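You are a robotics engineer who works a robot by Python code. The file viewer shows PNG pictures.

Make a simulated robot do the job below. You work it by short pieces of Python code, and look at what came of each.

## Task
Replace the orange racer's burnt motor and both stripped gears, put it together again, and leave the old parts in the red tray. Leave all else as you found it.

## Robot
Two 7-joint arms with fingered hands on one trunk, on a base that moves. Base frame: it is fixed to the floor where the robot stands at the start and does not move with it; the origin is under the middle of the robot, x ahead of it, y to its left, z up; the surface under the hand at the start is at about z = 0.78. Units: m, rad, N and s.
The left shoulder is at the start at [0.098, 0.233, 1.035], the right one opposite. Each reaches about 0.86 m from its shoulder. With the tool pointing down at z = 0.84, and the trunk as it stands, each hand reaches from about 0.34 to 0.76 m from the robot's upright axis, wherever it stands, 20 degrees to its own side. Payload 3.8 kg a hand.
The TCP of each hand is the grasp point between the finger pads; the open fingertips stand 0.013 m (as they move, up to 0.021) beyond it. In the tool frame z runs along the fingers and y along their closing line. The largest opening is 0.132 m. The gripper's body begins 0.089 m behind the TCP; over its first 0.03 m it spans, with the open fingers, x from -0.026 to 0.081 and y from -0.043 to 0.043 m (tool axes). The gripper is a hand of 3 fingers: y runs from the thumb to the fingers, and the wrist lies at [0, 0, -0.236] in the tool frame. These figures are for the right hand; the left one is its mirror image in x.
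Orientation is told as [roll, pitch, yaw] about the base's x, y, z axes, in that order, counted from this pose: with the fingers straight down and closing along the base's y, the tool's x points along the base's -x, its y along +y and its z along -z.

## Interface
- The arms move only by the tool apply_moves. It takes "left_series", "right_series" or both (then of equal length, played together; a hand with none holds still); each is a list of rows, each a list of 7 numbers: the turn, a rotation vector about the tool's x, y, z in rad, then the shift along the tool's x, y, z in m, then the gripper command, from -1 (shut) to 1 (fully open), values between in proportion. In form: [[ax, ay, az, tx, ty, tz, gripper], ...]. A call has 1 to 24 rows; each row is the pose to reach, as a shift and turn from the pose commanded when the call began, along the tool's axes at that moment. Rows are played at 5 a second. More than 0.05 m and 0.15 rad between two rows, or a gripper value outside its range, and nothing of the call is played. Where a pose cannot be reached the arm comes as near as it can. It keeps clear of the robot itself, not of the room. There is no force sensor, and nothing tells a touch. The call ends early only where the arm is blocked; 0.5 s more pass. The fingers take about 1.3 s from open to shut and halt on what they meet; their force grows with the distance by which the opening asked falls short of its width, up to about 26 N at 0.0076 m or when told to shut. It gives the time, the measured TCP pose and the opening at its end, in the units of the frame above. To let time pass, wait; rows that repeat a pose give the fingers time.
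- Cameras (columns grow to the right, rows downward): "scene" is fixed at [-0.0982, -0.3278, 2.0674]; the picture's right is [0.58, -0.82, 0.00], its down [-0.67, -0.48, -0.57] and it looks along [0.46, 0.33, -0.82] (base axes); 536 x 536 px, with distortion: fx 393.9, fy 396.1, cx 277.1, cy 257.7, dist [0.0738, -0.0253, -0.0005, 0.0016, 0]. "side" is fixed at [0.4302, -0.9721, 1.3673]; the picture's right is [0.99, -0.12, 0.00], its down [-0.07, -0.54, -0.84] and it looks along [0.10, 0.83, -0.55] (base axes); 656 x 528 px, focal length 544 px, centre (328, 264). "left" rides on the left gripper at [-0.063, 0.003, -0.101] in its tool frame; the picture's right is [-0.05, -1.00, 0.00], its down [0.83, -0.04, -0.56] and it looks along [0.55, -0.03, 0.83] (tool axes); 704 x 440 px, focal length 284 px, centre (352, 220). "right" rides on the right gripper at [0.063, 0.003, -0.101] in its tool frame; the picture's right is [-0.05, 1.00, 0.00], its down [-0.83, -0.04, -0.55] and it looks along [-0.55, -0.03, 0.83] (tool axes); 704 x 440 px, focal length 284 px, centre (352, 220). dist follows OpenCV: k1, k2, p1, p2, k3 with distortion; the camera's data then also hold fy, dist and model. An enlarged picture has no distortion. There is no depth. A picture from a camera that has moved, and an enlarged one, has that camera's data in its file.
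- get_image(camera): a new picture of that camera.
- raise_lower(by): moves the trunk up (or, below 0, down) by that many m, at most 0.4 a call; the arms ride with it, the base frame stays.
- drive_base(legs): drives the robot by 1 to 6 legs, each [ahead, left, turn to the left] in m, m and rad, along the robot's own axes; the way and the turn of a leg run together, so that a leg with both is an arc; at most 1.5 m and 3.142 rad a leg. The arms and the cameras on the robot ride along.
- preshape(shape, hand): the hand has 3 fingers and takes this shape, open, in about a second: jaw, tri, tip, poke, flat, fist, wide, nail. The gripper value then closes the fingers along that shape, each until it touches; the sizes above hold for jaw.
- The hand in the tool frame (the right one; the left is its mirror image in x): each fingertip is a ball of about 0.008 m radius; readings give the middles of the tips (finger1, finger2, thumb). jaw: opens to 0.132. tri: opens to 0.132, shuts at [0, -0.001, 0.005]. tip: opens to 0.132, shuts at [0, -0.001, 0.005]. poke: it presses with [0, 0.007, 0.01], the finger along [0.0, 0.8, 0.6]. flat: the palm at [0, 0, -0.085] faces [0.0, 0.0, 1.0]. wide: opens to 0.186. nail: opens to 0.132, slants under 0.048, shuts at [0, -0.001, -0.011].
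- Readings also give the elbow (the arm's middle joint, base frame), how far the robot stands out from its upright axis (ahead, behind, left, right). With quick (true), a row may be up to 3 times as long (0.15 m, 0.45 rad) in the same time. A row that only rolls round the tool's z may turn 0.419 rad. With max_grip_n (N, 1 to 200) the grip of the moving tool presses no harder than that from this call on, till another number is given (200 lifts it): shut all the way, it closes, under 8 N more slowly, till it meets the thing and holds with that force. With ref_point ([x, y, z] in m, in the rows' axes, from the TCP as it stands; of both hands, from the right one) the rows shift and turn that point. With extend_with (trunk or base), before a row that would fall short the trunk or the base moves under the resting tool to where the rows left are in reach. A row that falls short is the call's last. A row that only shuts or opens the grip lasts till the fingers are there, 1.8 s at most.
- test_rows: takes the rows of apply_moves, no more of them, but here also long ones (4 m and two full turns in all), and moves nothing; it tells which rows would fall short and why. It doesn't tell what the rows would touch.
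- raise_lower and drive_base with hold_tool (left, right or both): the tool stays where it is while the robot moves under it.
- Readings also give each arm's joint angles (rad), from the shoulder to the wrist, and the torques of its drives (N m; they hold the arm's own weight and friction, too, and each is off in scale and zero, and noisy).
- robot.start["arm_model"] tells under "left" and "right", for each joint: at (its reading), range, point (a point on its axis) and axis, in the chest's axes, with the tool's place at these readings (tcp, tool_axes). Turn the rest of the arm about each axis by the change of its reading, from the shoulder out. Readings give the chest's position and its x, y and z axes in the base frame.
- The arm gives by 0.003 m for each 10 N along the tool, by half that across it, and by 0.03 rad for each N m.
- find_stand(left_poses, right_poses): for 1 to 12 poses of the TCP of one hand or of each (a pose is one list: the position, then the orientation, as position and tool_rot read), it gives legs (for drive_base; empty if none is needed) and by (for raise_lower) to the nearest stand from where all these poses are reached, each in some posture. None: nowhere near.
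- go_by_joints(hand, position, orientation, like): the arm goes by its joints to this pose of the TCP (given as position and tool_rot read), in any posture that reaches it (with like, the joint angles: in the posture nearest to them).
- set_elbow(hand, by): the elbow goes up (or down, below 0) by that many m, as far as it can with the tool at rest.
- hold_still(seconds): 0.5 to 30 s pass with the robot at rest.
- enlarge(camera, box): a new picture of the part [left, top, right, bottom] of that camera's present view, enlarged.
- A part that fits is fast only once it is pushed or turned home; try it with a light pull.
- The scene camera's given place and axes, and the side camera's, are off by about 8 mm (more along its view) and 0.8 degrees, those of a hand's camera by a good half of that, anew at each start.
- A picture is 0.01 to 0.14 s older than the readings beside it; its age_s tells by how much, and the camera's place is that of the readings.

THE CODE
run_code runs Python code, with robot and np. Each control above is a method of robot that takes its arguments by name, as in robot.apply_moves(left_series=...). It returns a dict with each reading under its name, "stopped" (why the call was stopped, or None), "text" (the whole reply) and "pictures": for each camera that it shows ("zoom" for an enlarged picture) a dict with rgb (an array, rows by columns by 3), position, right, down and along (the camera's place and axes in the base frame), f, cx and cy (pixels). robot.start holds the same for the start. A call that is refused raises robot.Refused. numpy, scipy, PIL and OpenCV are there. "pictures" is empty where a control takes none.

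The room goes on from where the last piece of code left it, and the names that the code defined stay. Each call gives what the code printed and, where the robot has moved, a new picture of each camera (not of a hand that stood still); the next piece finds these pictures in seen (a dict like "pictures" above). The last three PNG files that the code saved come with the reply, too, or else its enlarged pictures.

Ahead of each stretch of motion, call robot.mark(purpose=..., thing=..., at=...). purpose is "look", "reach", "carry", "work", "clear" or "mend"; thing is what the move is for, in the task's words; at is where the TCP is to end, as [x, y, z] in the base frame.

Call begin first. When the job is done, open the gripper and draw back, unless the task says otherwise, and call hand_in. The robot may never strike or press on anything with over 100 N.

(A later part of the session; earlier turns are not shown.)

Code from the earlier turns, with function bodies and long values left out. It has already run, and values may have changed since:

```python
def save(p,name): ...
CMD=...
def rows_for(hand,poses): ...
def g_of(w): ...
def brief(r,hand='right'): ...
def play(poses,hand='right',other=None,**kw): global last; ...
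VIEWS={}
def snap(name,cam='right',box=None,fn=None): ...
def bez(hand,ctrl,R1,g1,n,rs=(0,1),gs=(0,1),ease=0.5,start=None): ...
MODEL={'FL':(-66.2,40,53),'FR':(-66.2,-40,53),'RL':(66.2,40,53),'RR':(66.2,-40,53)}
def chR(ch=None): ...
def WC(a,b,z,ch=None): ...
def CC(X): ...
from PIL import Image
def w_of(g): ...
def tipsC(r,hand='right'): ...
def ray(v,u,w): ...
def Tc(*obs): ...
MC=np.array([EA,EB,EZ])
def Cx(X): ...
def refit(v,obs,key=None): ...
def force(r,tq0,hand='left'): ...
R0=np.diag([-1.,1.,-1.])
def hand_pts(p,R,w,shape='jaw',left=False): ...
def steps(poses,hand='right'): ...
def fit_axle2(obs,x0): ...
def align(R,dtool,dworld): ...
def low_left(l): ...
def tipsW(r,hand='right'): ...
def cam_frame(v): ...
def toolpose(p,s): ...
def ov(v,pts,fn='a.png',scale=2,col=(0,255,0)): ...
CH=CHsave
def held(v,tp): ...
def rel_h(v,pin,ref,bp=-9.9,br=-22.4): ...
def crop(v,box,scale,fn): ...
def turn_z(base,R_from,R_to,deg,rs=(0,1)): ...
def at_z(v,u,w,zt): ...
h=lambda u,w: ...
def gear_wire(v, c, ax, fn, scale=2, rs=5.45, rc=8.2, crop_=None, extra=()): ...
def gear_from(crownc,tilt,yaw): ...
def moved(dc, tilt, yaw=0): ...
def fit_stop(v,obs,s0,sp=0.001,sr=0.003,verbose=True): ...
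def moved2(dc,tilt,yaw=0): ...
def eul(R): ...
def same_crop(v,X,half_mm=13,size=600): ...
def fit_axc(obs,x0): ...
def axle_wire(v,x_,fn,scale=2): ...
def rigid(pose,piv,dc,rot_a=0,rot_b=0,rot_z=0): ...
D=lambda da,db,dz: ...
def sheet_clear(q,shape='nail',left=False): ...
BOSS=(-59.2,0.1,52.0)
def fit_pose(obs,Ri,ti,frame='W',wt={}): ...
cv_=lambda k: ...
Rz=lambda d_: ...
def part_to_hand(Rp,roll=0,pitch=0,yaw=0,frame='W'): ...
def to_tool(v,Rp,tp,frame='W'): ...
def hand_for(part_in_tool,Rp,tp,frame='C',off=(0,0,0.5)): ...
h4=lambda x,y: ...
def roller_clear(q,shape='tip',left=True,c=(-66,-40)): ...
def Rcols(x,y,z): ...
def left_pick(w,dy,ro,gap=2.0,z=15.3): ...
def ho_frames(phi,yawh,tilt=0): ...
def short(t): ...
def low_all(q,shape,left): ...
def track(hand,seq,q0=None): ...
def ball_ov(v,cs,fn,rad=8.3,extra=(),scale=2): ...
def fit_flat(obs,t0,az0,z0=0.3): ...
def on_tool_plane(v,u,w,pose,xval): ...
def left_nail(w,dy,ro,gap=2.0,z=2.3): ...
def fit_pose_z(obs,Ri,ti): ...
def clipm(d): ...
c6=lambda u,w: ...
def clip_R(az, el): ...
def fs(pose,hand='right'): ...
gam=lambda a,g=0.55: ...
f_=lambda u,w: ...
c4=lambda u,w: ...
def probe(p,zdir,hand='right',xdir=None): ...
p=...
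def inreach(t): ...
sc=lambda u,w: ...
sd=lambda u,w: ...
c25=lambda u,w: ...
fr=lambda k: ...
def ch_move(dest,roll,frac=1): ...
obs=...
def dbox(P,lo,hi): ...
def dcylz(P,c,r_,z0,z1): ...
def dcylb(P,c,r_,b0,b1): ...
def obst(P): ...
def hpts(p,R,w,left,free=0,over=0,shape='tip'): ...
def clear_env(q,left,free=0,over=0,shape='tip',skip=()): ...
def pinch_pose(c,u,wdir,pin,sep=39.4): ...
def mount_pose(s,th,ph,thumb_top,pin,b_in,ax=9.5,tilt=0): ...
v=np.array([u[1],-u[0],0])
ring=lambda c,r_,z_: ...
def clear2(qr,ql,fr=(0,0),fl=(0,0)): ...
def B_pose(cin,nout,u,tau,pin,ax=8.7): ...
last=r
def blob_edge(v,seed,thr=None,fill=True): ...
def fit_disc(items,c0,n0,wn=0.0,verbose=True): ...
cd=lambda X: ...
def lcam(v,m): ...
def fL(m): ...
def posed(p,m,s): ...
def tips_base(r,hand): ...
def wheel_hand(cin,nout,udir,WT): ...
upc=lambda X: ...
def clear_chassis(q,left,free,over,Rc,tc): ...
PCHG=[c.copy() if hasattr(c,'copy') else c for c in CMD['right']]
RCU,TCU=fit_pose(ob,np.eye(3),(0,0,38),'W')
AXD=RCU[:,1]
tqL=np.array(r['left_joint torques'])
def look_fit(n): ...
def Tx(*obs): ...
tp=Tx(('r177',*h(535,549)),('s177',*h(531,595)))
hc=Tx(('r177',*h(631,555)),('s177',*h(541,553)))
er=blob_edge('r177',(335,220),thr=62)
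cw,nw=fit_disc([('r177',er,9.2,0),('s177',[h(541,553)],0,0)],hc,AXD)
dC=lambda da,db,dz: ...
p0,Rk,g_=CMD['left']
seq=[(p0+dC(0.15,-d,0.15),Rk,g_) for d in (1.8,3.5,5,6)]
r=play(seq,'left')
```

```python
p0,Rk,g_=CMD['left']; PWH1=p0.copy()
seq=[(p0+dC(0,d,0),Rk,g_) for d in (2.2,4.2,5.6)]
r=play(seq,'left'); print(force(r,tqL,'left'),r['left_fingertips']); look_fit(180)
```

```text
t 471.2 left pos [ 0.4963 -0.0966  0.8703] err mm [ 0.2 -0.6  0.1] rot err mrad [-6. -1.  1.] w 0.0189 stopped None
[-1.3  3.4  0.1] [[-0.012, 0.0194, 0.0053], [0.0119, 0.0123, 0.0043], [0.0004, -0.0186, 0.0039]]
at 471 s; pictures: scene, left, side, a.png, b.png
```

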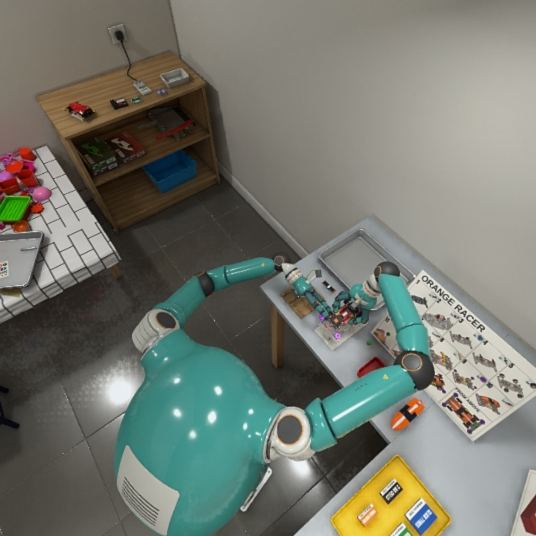

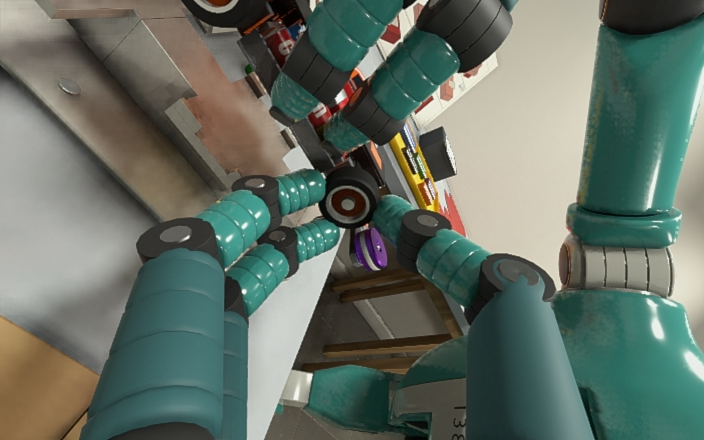

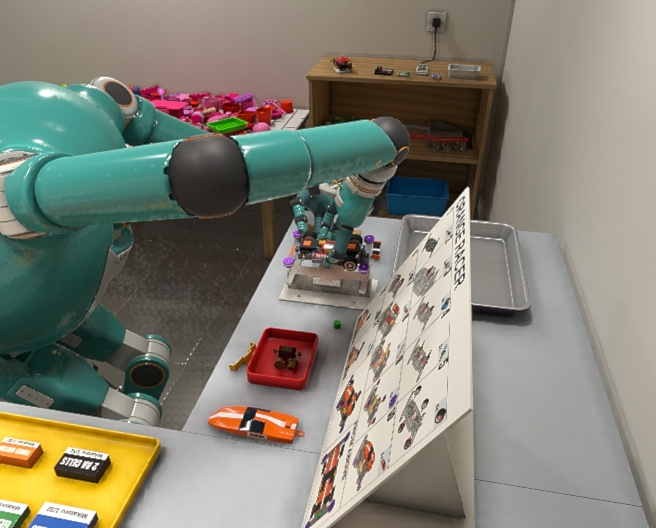

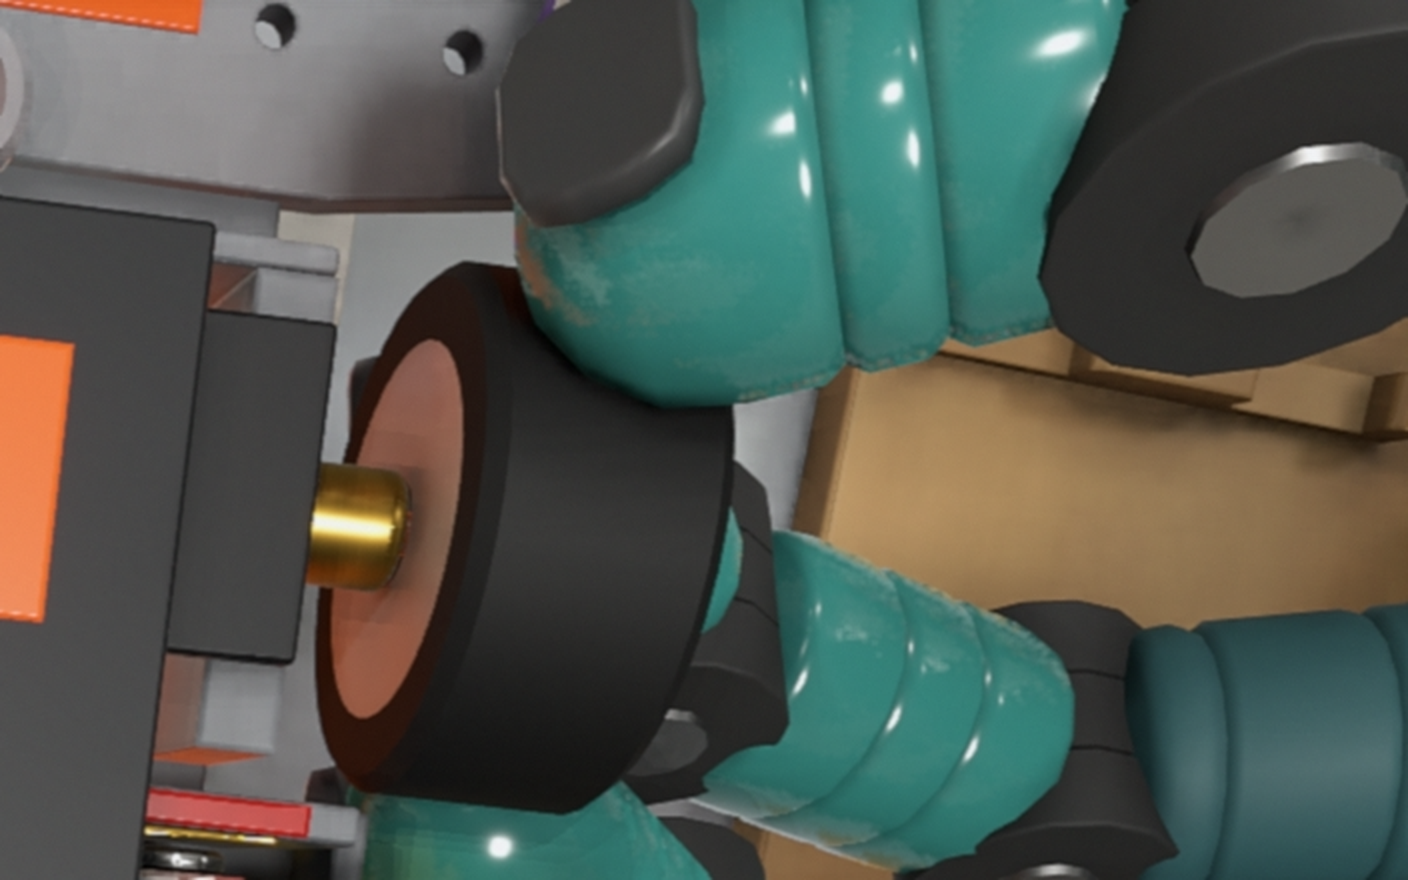

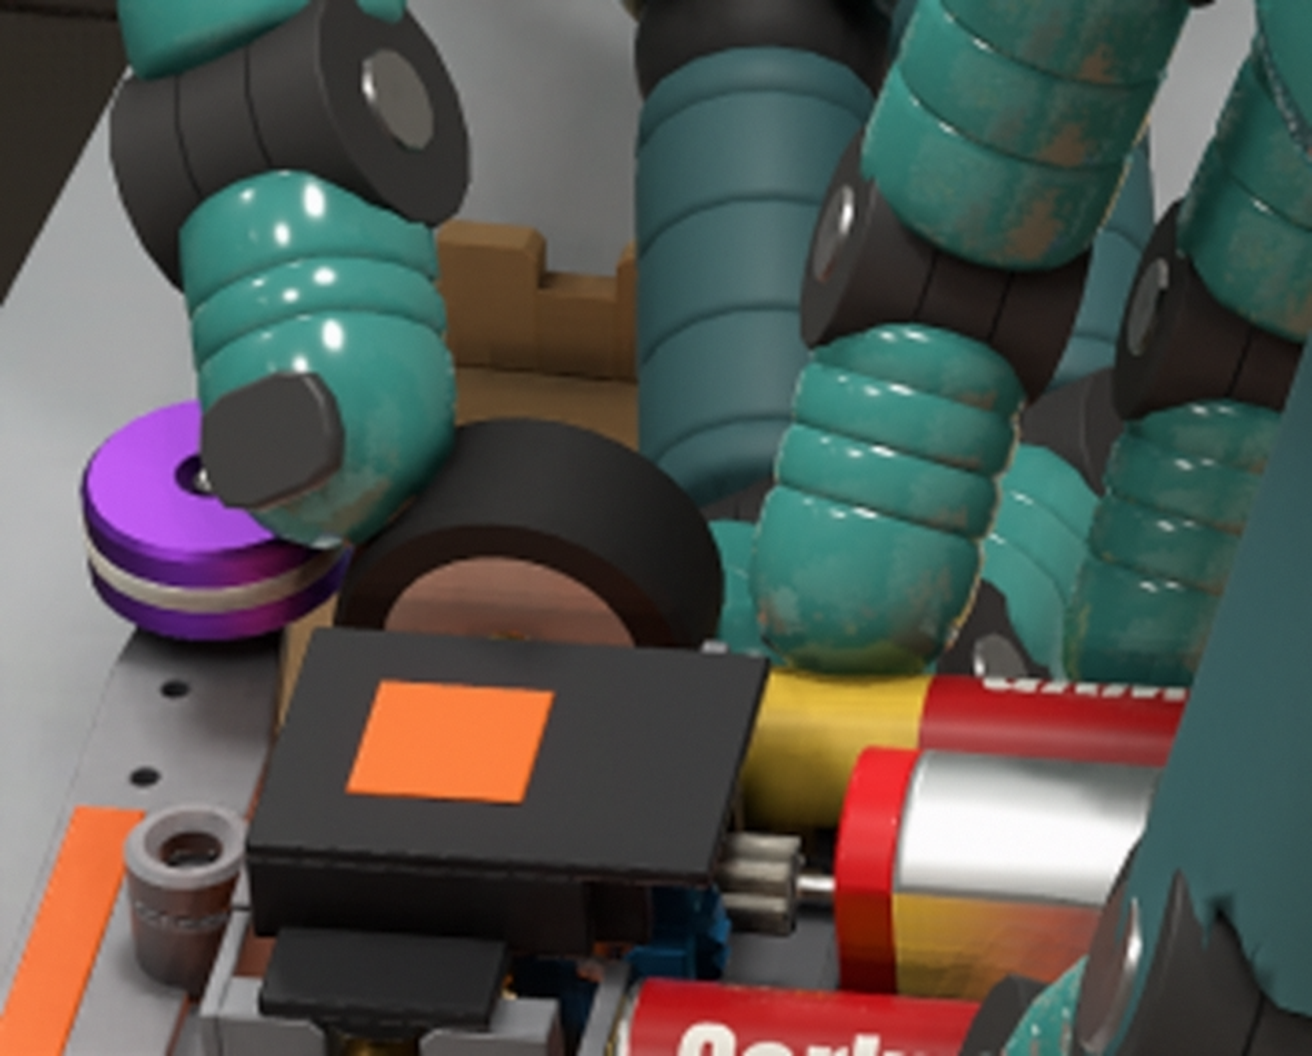

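```python
p0,Rk,g_=CMD['left']; pN=p0+dC(0,-1.5,0)
s1=[(pN,Rk,g_),(pN,Rk,g_of(0.030))]
r0=play(s1,'left')
s2=[(pN+dC(0,d,0),Rk,g_of(0.030)) for d in (4,11,20)]
robot.mark(purpose='mend',thing='front wheel',at=[float(x) for x in s2[-1][0]])
r=play(s2,'left')
snap('r181','right',[232,0,512,390]); Image.fromarray(VIEWS['r181']['rgb']).resize((1408,880),Image.LANCZOS).save('a.png')
snap('s181','side',[275,208,385,296]); Image.fromarray(VIEWS['s181']['rgb']).resize((1312,1056),Image.LANCZOS).save('b.png')
```

```text
t 472.5 left pos [ 0.4949 -0.0977  0.8698] err mm [-0.8 -0.3 -0.2] rot err mrad [-6. -1.  1.] w 0.0282 stopped None
t 473.5 left pos [ 0.5015 -0.0796  0.873 ] err mm [ 0.1 -1.2  0.2] rot err mrad [-6. -1.  1.] w 0.0291 stopped None
at 474 s; pictures: scene, left, side, a.png, b.png
```

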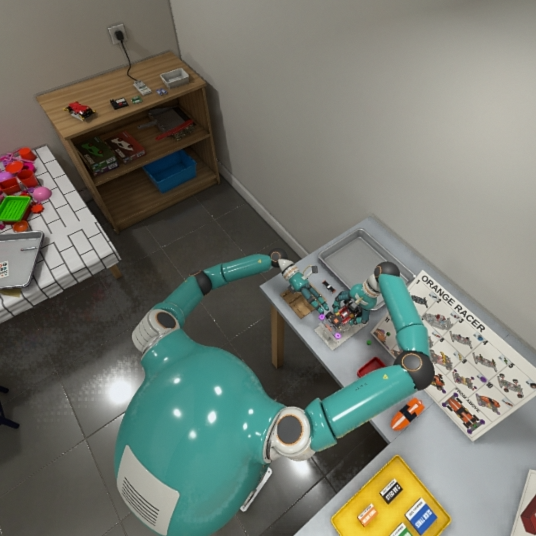

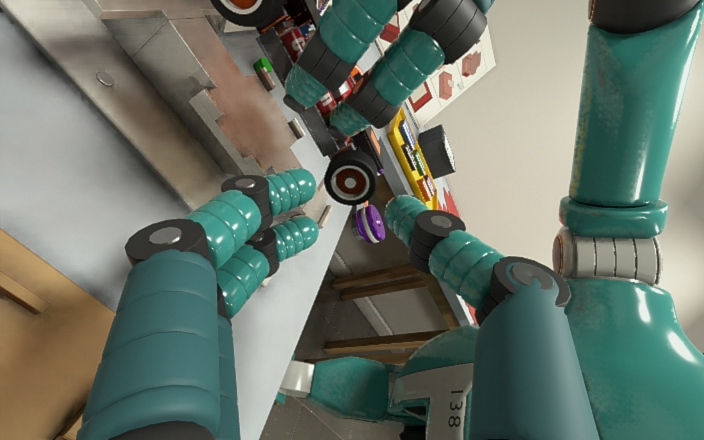

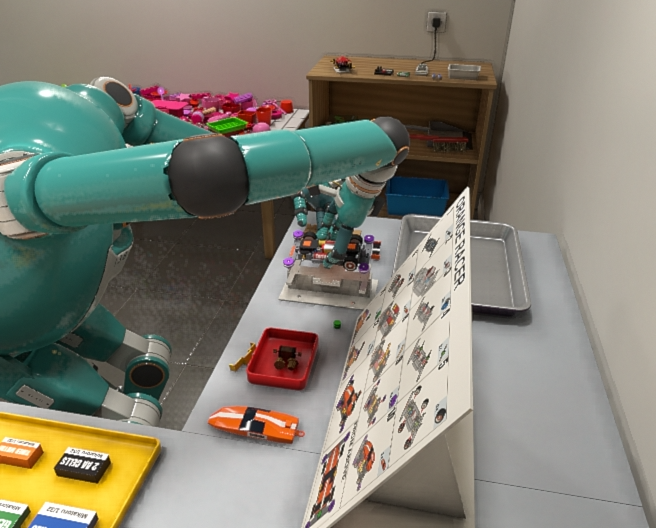

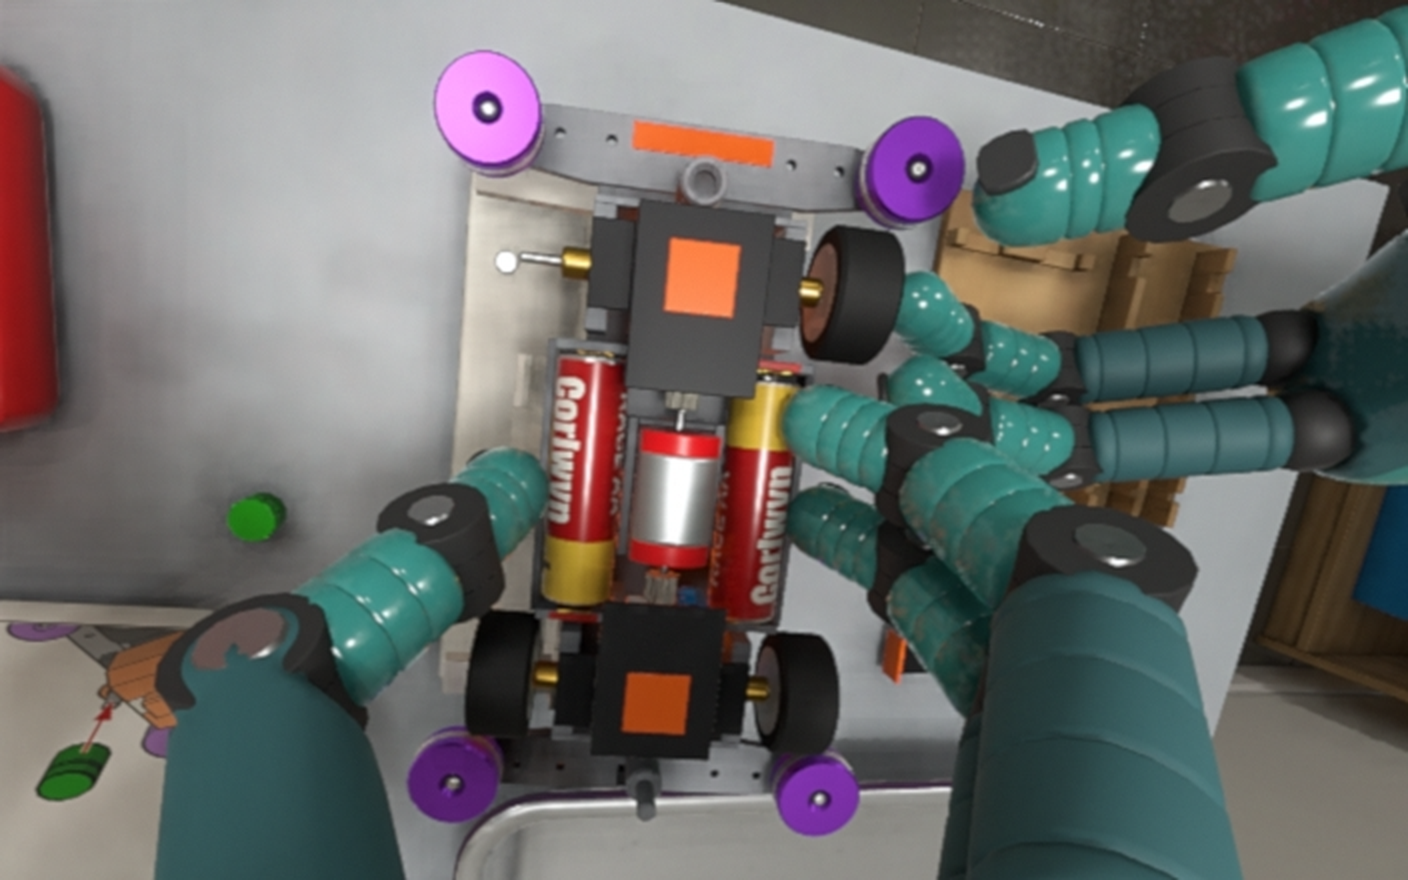

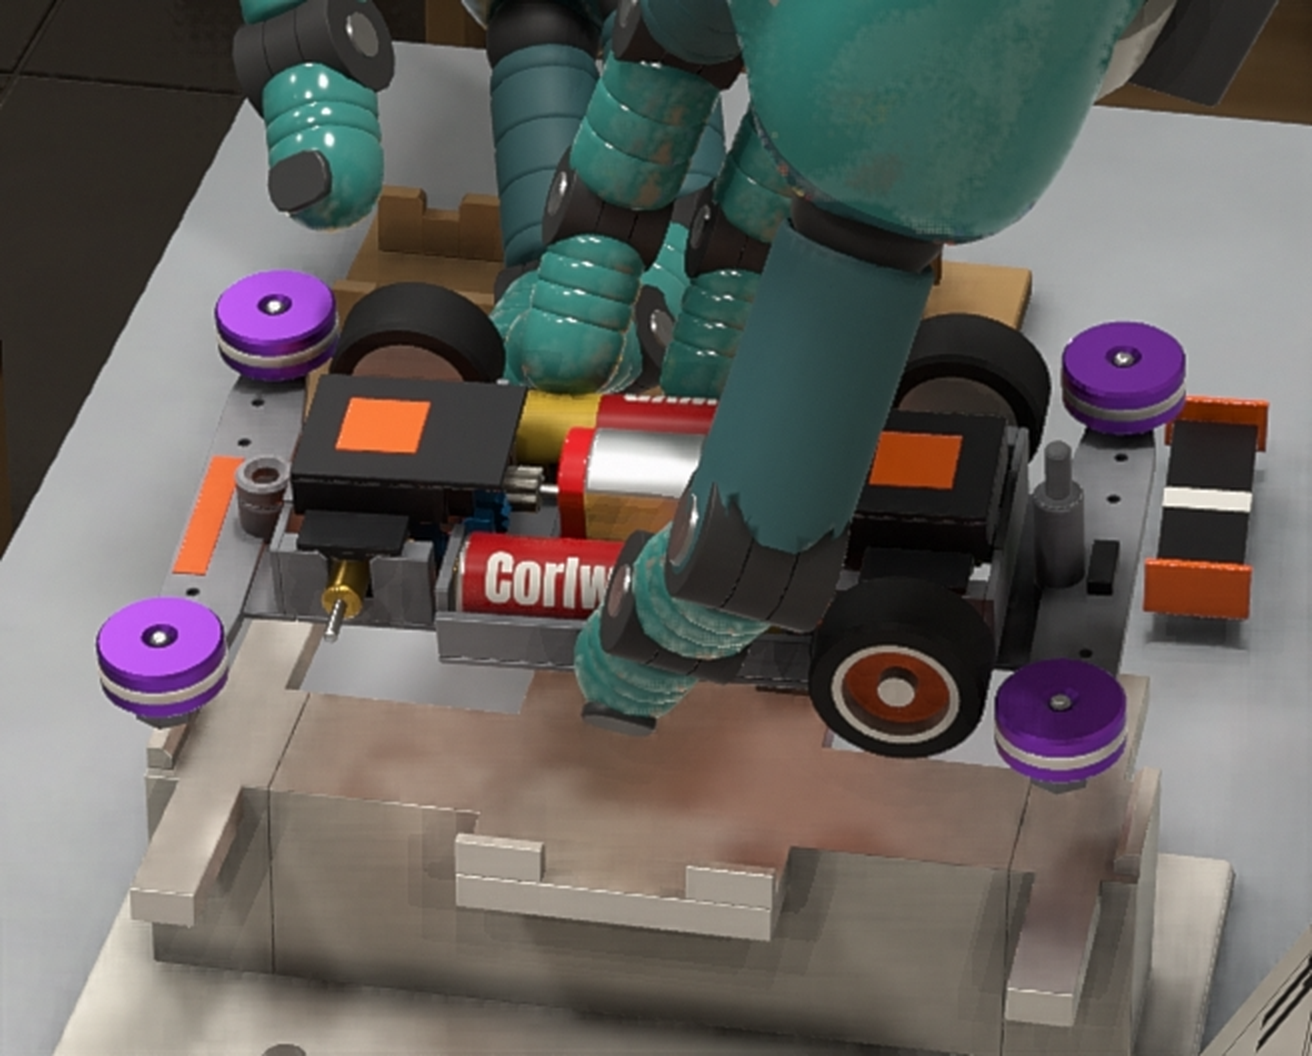

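```python
print(MODEL.keys()); print({k:np.round(v,1) for k,v in MODEL.items() if k in('FL','FR','RL','RR','post')}, BOSS, CH)
obs=[('r181',MODEL['FR'],*h(487,107)),('r181',MODEL['FL'],*h(918,169)),('r181',MODEL['RR'],*h(452,783)),('r181',MODEL['RL'],*h(819,799)),('r181',BOSS,*h(704,179)),
('s181',MODEL['FR'],*h(159,636)),('s181',MODEL['FL'],*h(274,305)),('s181',MODEL['RR'],*h(1060,702)),('s181',MODEL['RL'],*h(1123,357)),('s181',BOSS,*h(262,476)),('s181',MODEL['post'],*h(1058,450))]
RCU2,TCU2=fit_pose(obs,RCU,TCU,'C')
print(np.round(TCU,2))
print('CMD right',CC(CMD['right'][0]),eul(CMD['right'][1]),w_of(CMD['right'][2]))
print('CMD left',CC(CMD['left'][0]),eul(CMD['left'][1]),w_of(CMD['left'][2]))
print('PCHG',CC(PCHG[0]) if isinstance(PCHG,(tuple,list)) else CC(PCHG))
print(tipsC(last,'right'),tipsC(last,'left'))
p=robot.get_image(camera='scene')['pictures']['scene']; save(p,'a.png')
Image.fromarray(VIEWS['r181']['rgb']).resize((1408,880),Image.LANCZOS).save('b.png')
v=VIEWS['s181']['rgb']; Image.fromarray(v).resize((v.shape[1]*2,v.shape[0]*2),Image.LANCZOS).save('c.png')
```

```text
dict_keys(['FL', 'FR', 'RL', 'RR', 'cRRr', 'cRRl', 'cRFl', 'cRFr'])
{'FL': array([-66.2,  40. ,  53. ]), 'FR': array([-66.2, -40. ,  53. ]), 'RL': array([66.2, 40. , 53. ]), 'RR': array([ 66.2, -40. ,  53. ])} (-59.2, 0.1, 52.0) [-0.0886  0.6005  0.1179]
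Traceback (most recent call last):
  File "code391", line 3, in <module>
    ('s181',MODEL['FR'],*h(159,636)),('s181',MODEL['FL'],*h(274,305)),('s181',MODEL['RR'],*h(1060,702)),('s181',MODEL['RL'],*h(1123,357)),('s181',BOSS,*h(262,476)),('s181',MODEL['post'],*h(1058,450))]
                                                                                                                                                                            ~~~~~^^^^^^^^
KeyError: 'post'
at 474 s; pictures: none, as the robot has not moved
```

```python
POST=(61,0,66.8)
obs=[('r181',MODEL['FR'],*h(487,107)),('r181',MODEL['FL'],*h(918,169)),('r181',MODEL['RR'],*h(452,783)),('r181',MODEL['RL'],*h(819,799)),('r181',BOSS,*h(704,179)),
('s181',MODEL['FR'],*h(159,636)),('s181',MODEL['FL'],*h(274,305)),('s181',MODEL['RR'],*h(1060,702)),('s181',MODEL['RL'],*h(1123,357)),('s181',BOSS,*h(262,476)),('s181',POST,*h(1058,450))]
RCU2,TCU2=fit_pose(obs,RCU,TCU,'C')
print(np.round(TCU,2))
print('CMD right',CC(CMD['right'][0]),eul(CMD['right'][1]),w_of(CMD['right'][2]))
print('CMD left',CC(CMD['left'][0]),eul(CMD['left'][1]),w_of(CMD['left'][2]))
print('PCHG',PCHG)
print(tipsC(last,'right'),tipsC(last,'left'))
p=robot.get_image(camera='scene')['pictures']['scene']; save(p,'a.png')
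Image.fromarray(VIEWS['r181']['rgb']).resize((1408,880),Image.LANCZOS).save('b.png')
v=VIEWS['s181']['rgb']; Image.fromarray(v).resize((v.shape[1]*2,v.shape[0]*2),Image.LANCZOS).save('c.png')
```

```text
t [ 0.78  8.43 37.67] zyx [ 0.7 -1.7  8.4] res [-0. -1.  1. -2.  0.  1.  0.  1.  1. -0.  0.  1.  0.  1.  0.  0.  0.  1.  1. -0. -1.  0.]
[ 0.29  8.64 38.23]
CMD right [-0.7 -1.1 91.8] [10.1 22.5 10.2] 42.99999999999999
CMD left [-49.5  59.6  92.8] [-31.1  -3.1 -76.1] 30.000000000000004
PCHG [array([ 0.5296, -0.1498,  0.8334]), array([[-0.9566,  0.1257, -0.2629],
       [ 0.1074,  0.9908,  0.0828],
       [ 0.2709,  0.051 , -0.9613]]), -0.3484848484848486]
[array([-18.2,  24.8,  98.8]), array([ 2.9, 32.8, 91.5]), array([  3.1, -33.3,  80.3])] [array([-26.8,  57.9,  79. ]), array([-47.1,  59.8,  68. ]), array([-61. ,  49.4, 112.3])]
at 474 s; pictures: a.png, b.png, c.png
```

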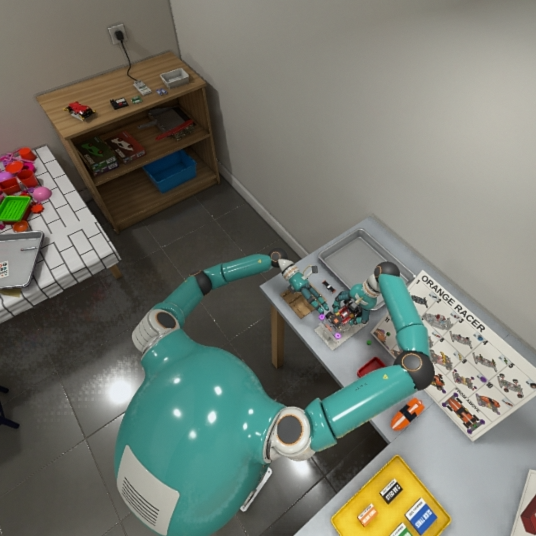

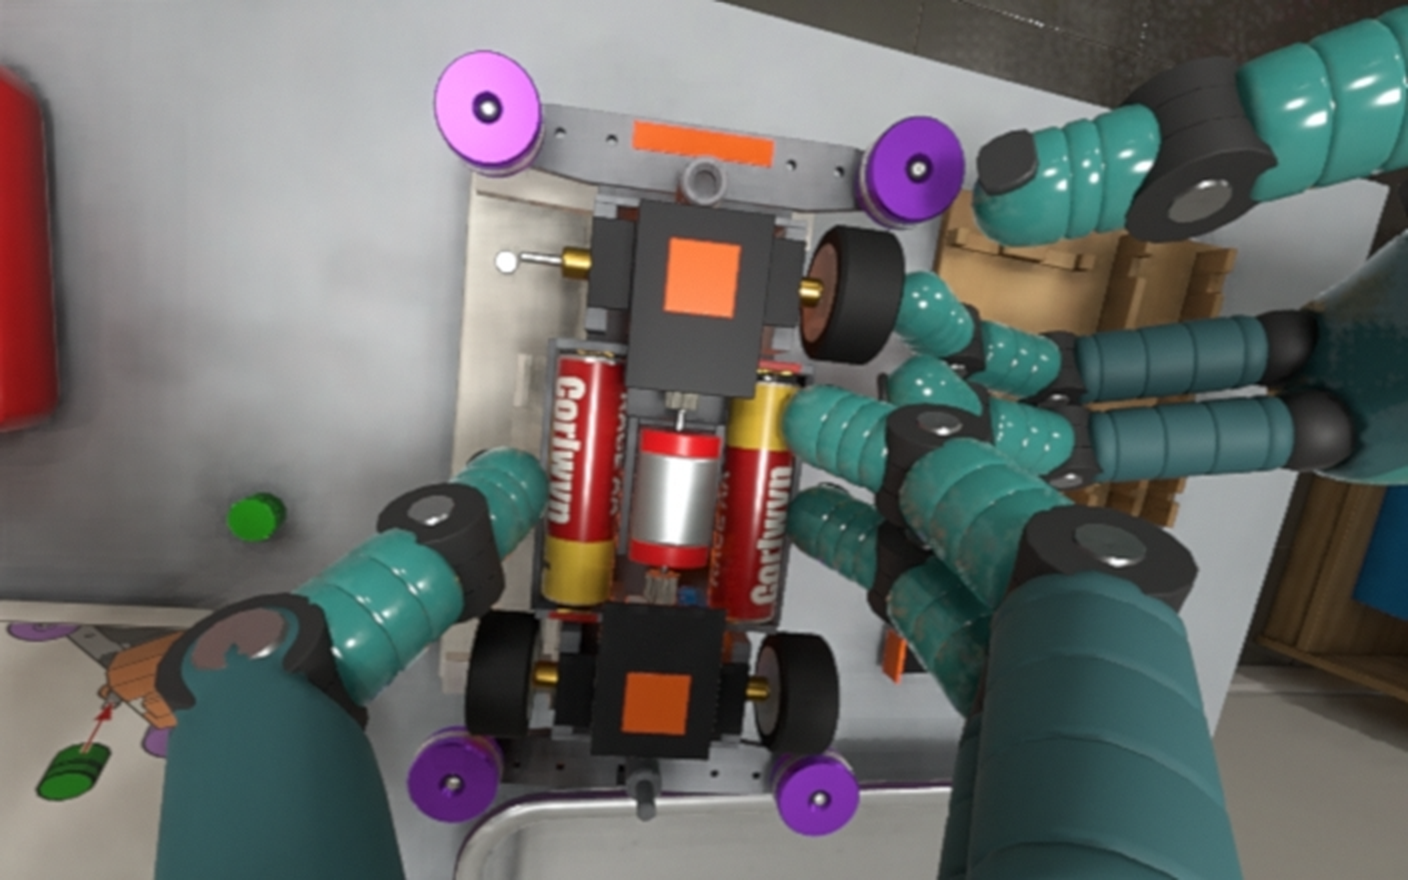

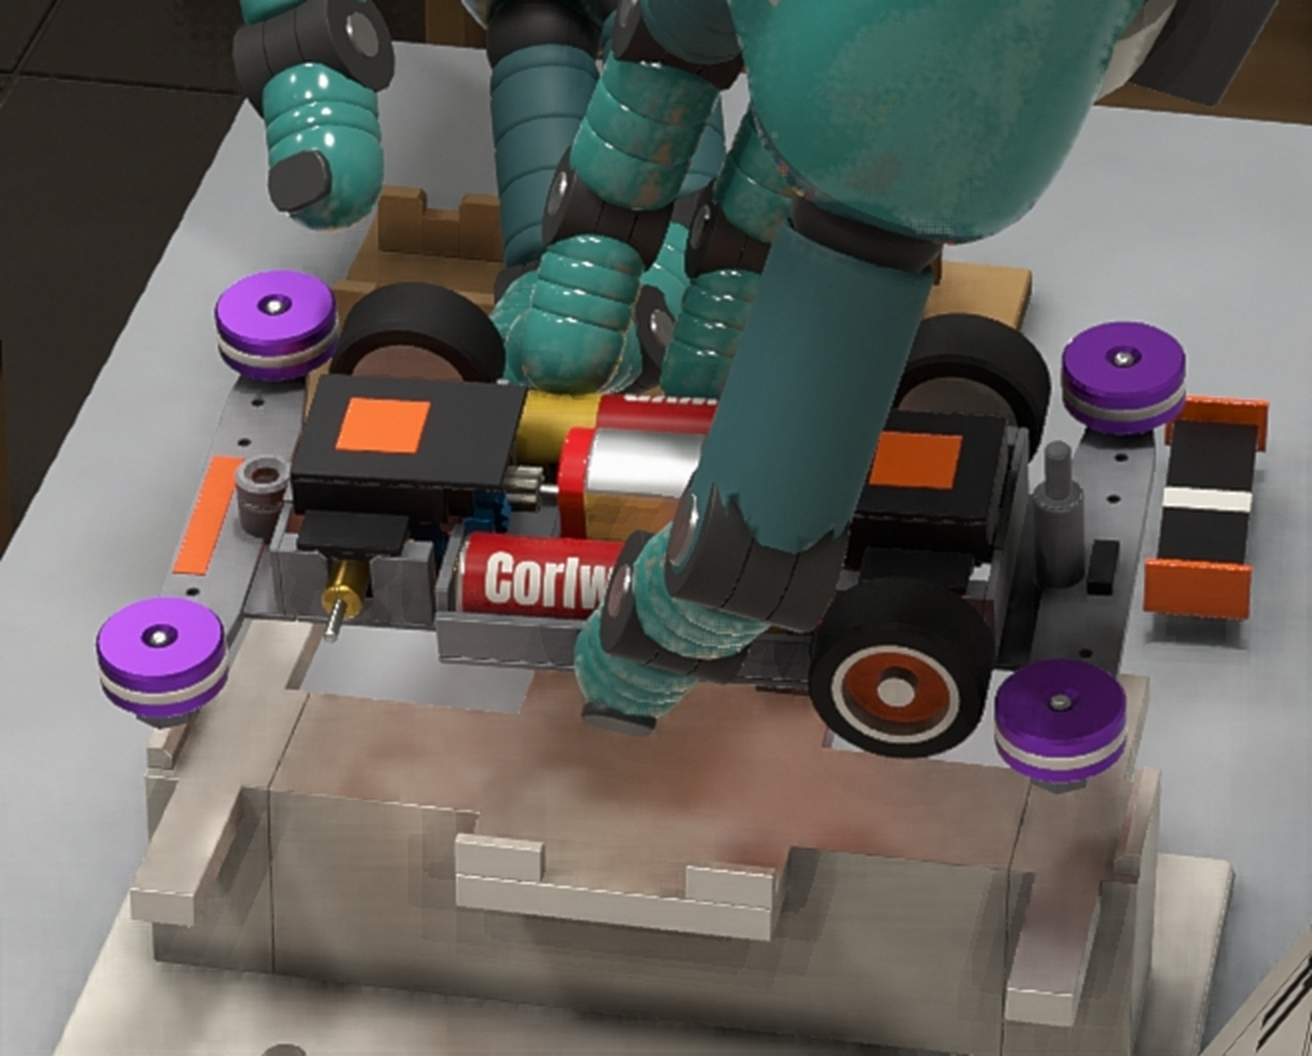

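```python
for k,v in robot.start.items():
    if k not in('pictures','arm_model','text'): print(k,v)
def move_part(pose,Rp,tp,Rn,tn):
    """hand pose that takes a held part from (Rp,tp) to (Rn,tn), chassis-frame mm"""
    M=chR(); Q=M@Rn@Rp.T@M.T
    return (WC(*tn)+Q@(pose[0]-WC(*tp)),Q@pose[1],pose[2])
SEAT_T=np.array([-0.1,-0.45,0.0])
P_lv=move_part(CMD['right'],RCU2,TCU2,np.eye(3),SEAT_T+[0,0,11])
print(CC(P_lv[0]),eul(P_lv[1]), CC(PCHG[0]),eul(PCHG[1]))
```

```text
stopped None
t 0.0
left_position [0.5379, 0.0623, 1.0124]
left_tool_rot [-0.003, 0.001, -0.001]
left_grip_width 0.132
left_shape jaw
left_fingertips [[-0.0122, 0.074, 0.0047], [0.0123, 0.0745, 0.0048], [-0.0001, -0.0753, 0.0042]]
left_joint angles [2.29, 0.803, -1.051, 1.368, -1.372, 1.97, -0.417]
left_joint torques [14.07, 6.17, 4.05, -1.73, -0.03, -0.09, 0.01]
left_elbow [0.4005, 0.2986, 1.1276]
right_position [0.3432, -0.2755, 0.9818]
right_tool_rot [-0.002, -0.002, 0.001]
right_grip_width 0.1318
right_shape jaw
right_fingertips [[0.0125, 0.0736, 0.0044], [-0.0124, 0.0742, 0.005], [0.0006, -0.0751, 0.0042]]
right_joint angles [1.63, 1.587, -0.312, 2.267, 2.157, -2.011, -0.291]
right_joint torques [5.45, 4.43, 3.16, -3.28, 0.04, -0.03, 0.03]
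right_elbow [0.2431, -0.5212, 1.08]
trunk travel left (down, up) [-0.325, 0.157]
robot x, y, heading [-0.0001, -0.0021, 0.001]
stands out [0.625, 0.283, 0.373, 0.591]
chest position [0.0507, -0.0008, 1.0247]
chest axes [[0.8578, 0.0, -0.514], [0.0, 1.0, 0.0], [0.514, 0.0, 0.8578]]
[-0. -2. 66.] [ 8.9 24.1  2.2] [-1.3 -0.1 53.4] [10.5 16.   0. ]
at 474 s; pictures: none, as the robot has not moved
```

```python
pl=CMD['left'][0]
L_TRAV=(np.array([0.33,0.28,0.98]),R0.copy(),g_of(0.030))
Ls=bez('left',[pl+D(0,70,10),pl+D(-60,160,110),L_TRAV[0]],L_TRAV[1],L_TRAV[2],22,rs=(0.15,1),ease=0.6)
Rs=[tuple(CMD['right'])]*3+bez('right',[CMD['right'][0]+D(0,-9,-4),P_lv[0]],P_lv[1],None,19,rs=(0,0.7),ease=0.8)
print(steps(Ls,'left'),steps(Rs,'right'))
print([clear2(r_,l_,(1,6),(0,0))[0] for r_,l_ in zip(Rs,Ls)])
print([clear_env(l_,True)[0] for l_ in Ls[:10]])
print(track('left',Ls)); print(track('right',Rs))
r=robot.test_rows(left_series=rows_for('left',Ls),right_series=rows_for('right',Rs)); print(r['text'])
```

```text
(np.float64(0.025342164896890323), np.float64(0.08133325068905306)) (np.float64(0.002073744928069075), np.float64(0.011299982854266382))
[33.6, 42.8, 54.0, 69.2, 87.4, 104.4, 122.9, 143.6, 165.8, 188.9, 212.5, 236.2, 259.6, 282.3, 304.2, 325.0, 344.4, 361.3, 375.6, 387.2, 394.9, 398.5]
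[('roller', 21.3), ('roller', 31.6), ('rack', 40.1), ('rack', 49.7), ('rack', 62.0), ('rack', 74.7), ('rack', 86.5), ('rack', 98.1), ('rack', 110.6), ('rack', 124.0)]
(array([ 1.8923,  1.7793, -0.6655,  2.3203, -0.9411,  1.8436, -0.4045]), 0.16, 0.0, array([-523.,  549.,  339.]), array([-321.,  351.,  436.]))
(array([ 2.27  ,  1.0146, -1.7509,  1.3323,  2.2857, -1.5584, -0.7402]), 0.44, 0.0, array([ -77., -248.,  333.]), array([ 96., -10., 282.]))
every row is in reach
left fingertips at the last pose, as now bent (base frame): [[0.342, 0.303, 0.975], [0.318, 0.302, 0.975], [0.33, 0.256, 0.976]]
right fingertips at the last pose, as now bent (base frame): [[0.522, -0.12, 0.85], [0.544, -0.121, 0.841], [0.523, -0.184, 0.84]]
at 474 s; pictures: scene, side
```

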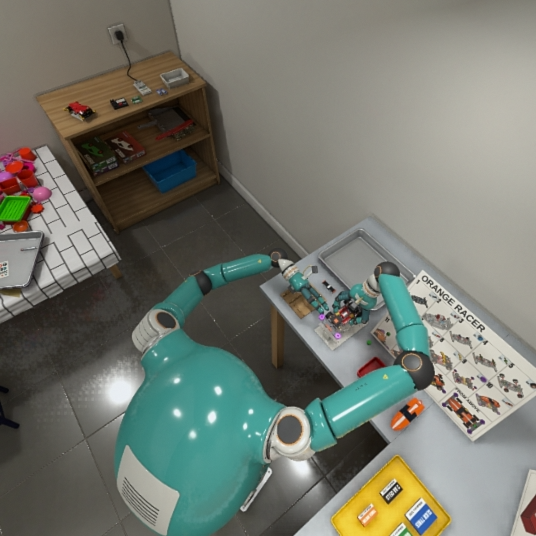

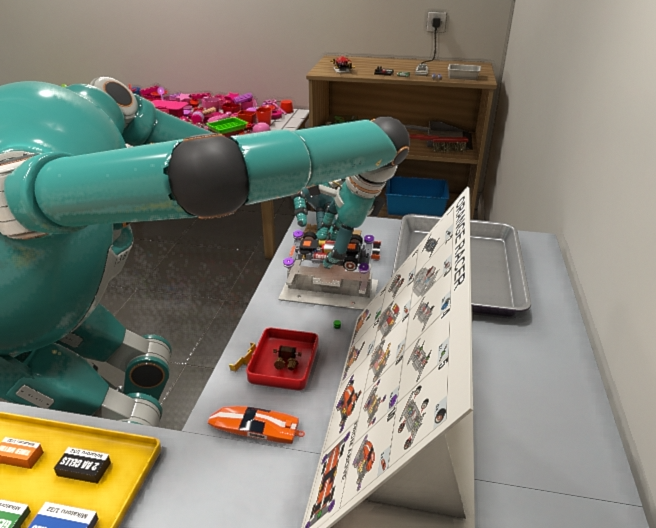

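```python
robot.mark(purpose='mend',thing='orange racer chassis back onto its stand',at=[float(x) for x in P_lv[0]])
r=play(Rs,'right',other=Ls); brief(r,'left')
print(tipsC(r,'right'))
snap('r182'); snap('s182','side',VIEWS['s181'].get('box') or [280,220,390,308])
Image.fromarray(VIEWS['r182']['rgb']).resize((1408,880),Image.LANCZOS).save('a.png')
v=VIEWS['s182']['rgb']; Image.fromarray(v).resize((v.shape[1]*2,v.shape[0]*2),Image.LANCZOS).save('b.png')
```

```text
t 478.5 right pos [ 0.5302 -0.1506  0.8454] err mm [-0.   1.4 -0.6] rot err mrad [ 4. -1.  2.] w 0.0461 stopped None
t 478.5 left pos [0.3305 0.2801 0.9801] err mm [0.5 0.1 0.1] rot err mrad [ 1. -2.  1.] w 0.0291 stopped None
[array([-17.6,  26.4,  68.1]), array([ 3.4, 34.3, 59.7]), array([  3. , -32.7,  57.8])]
at 478 s; pictures: scene, right, left, side, a.png, b.png
```

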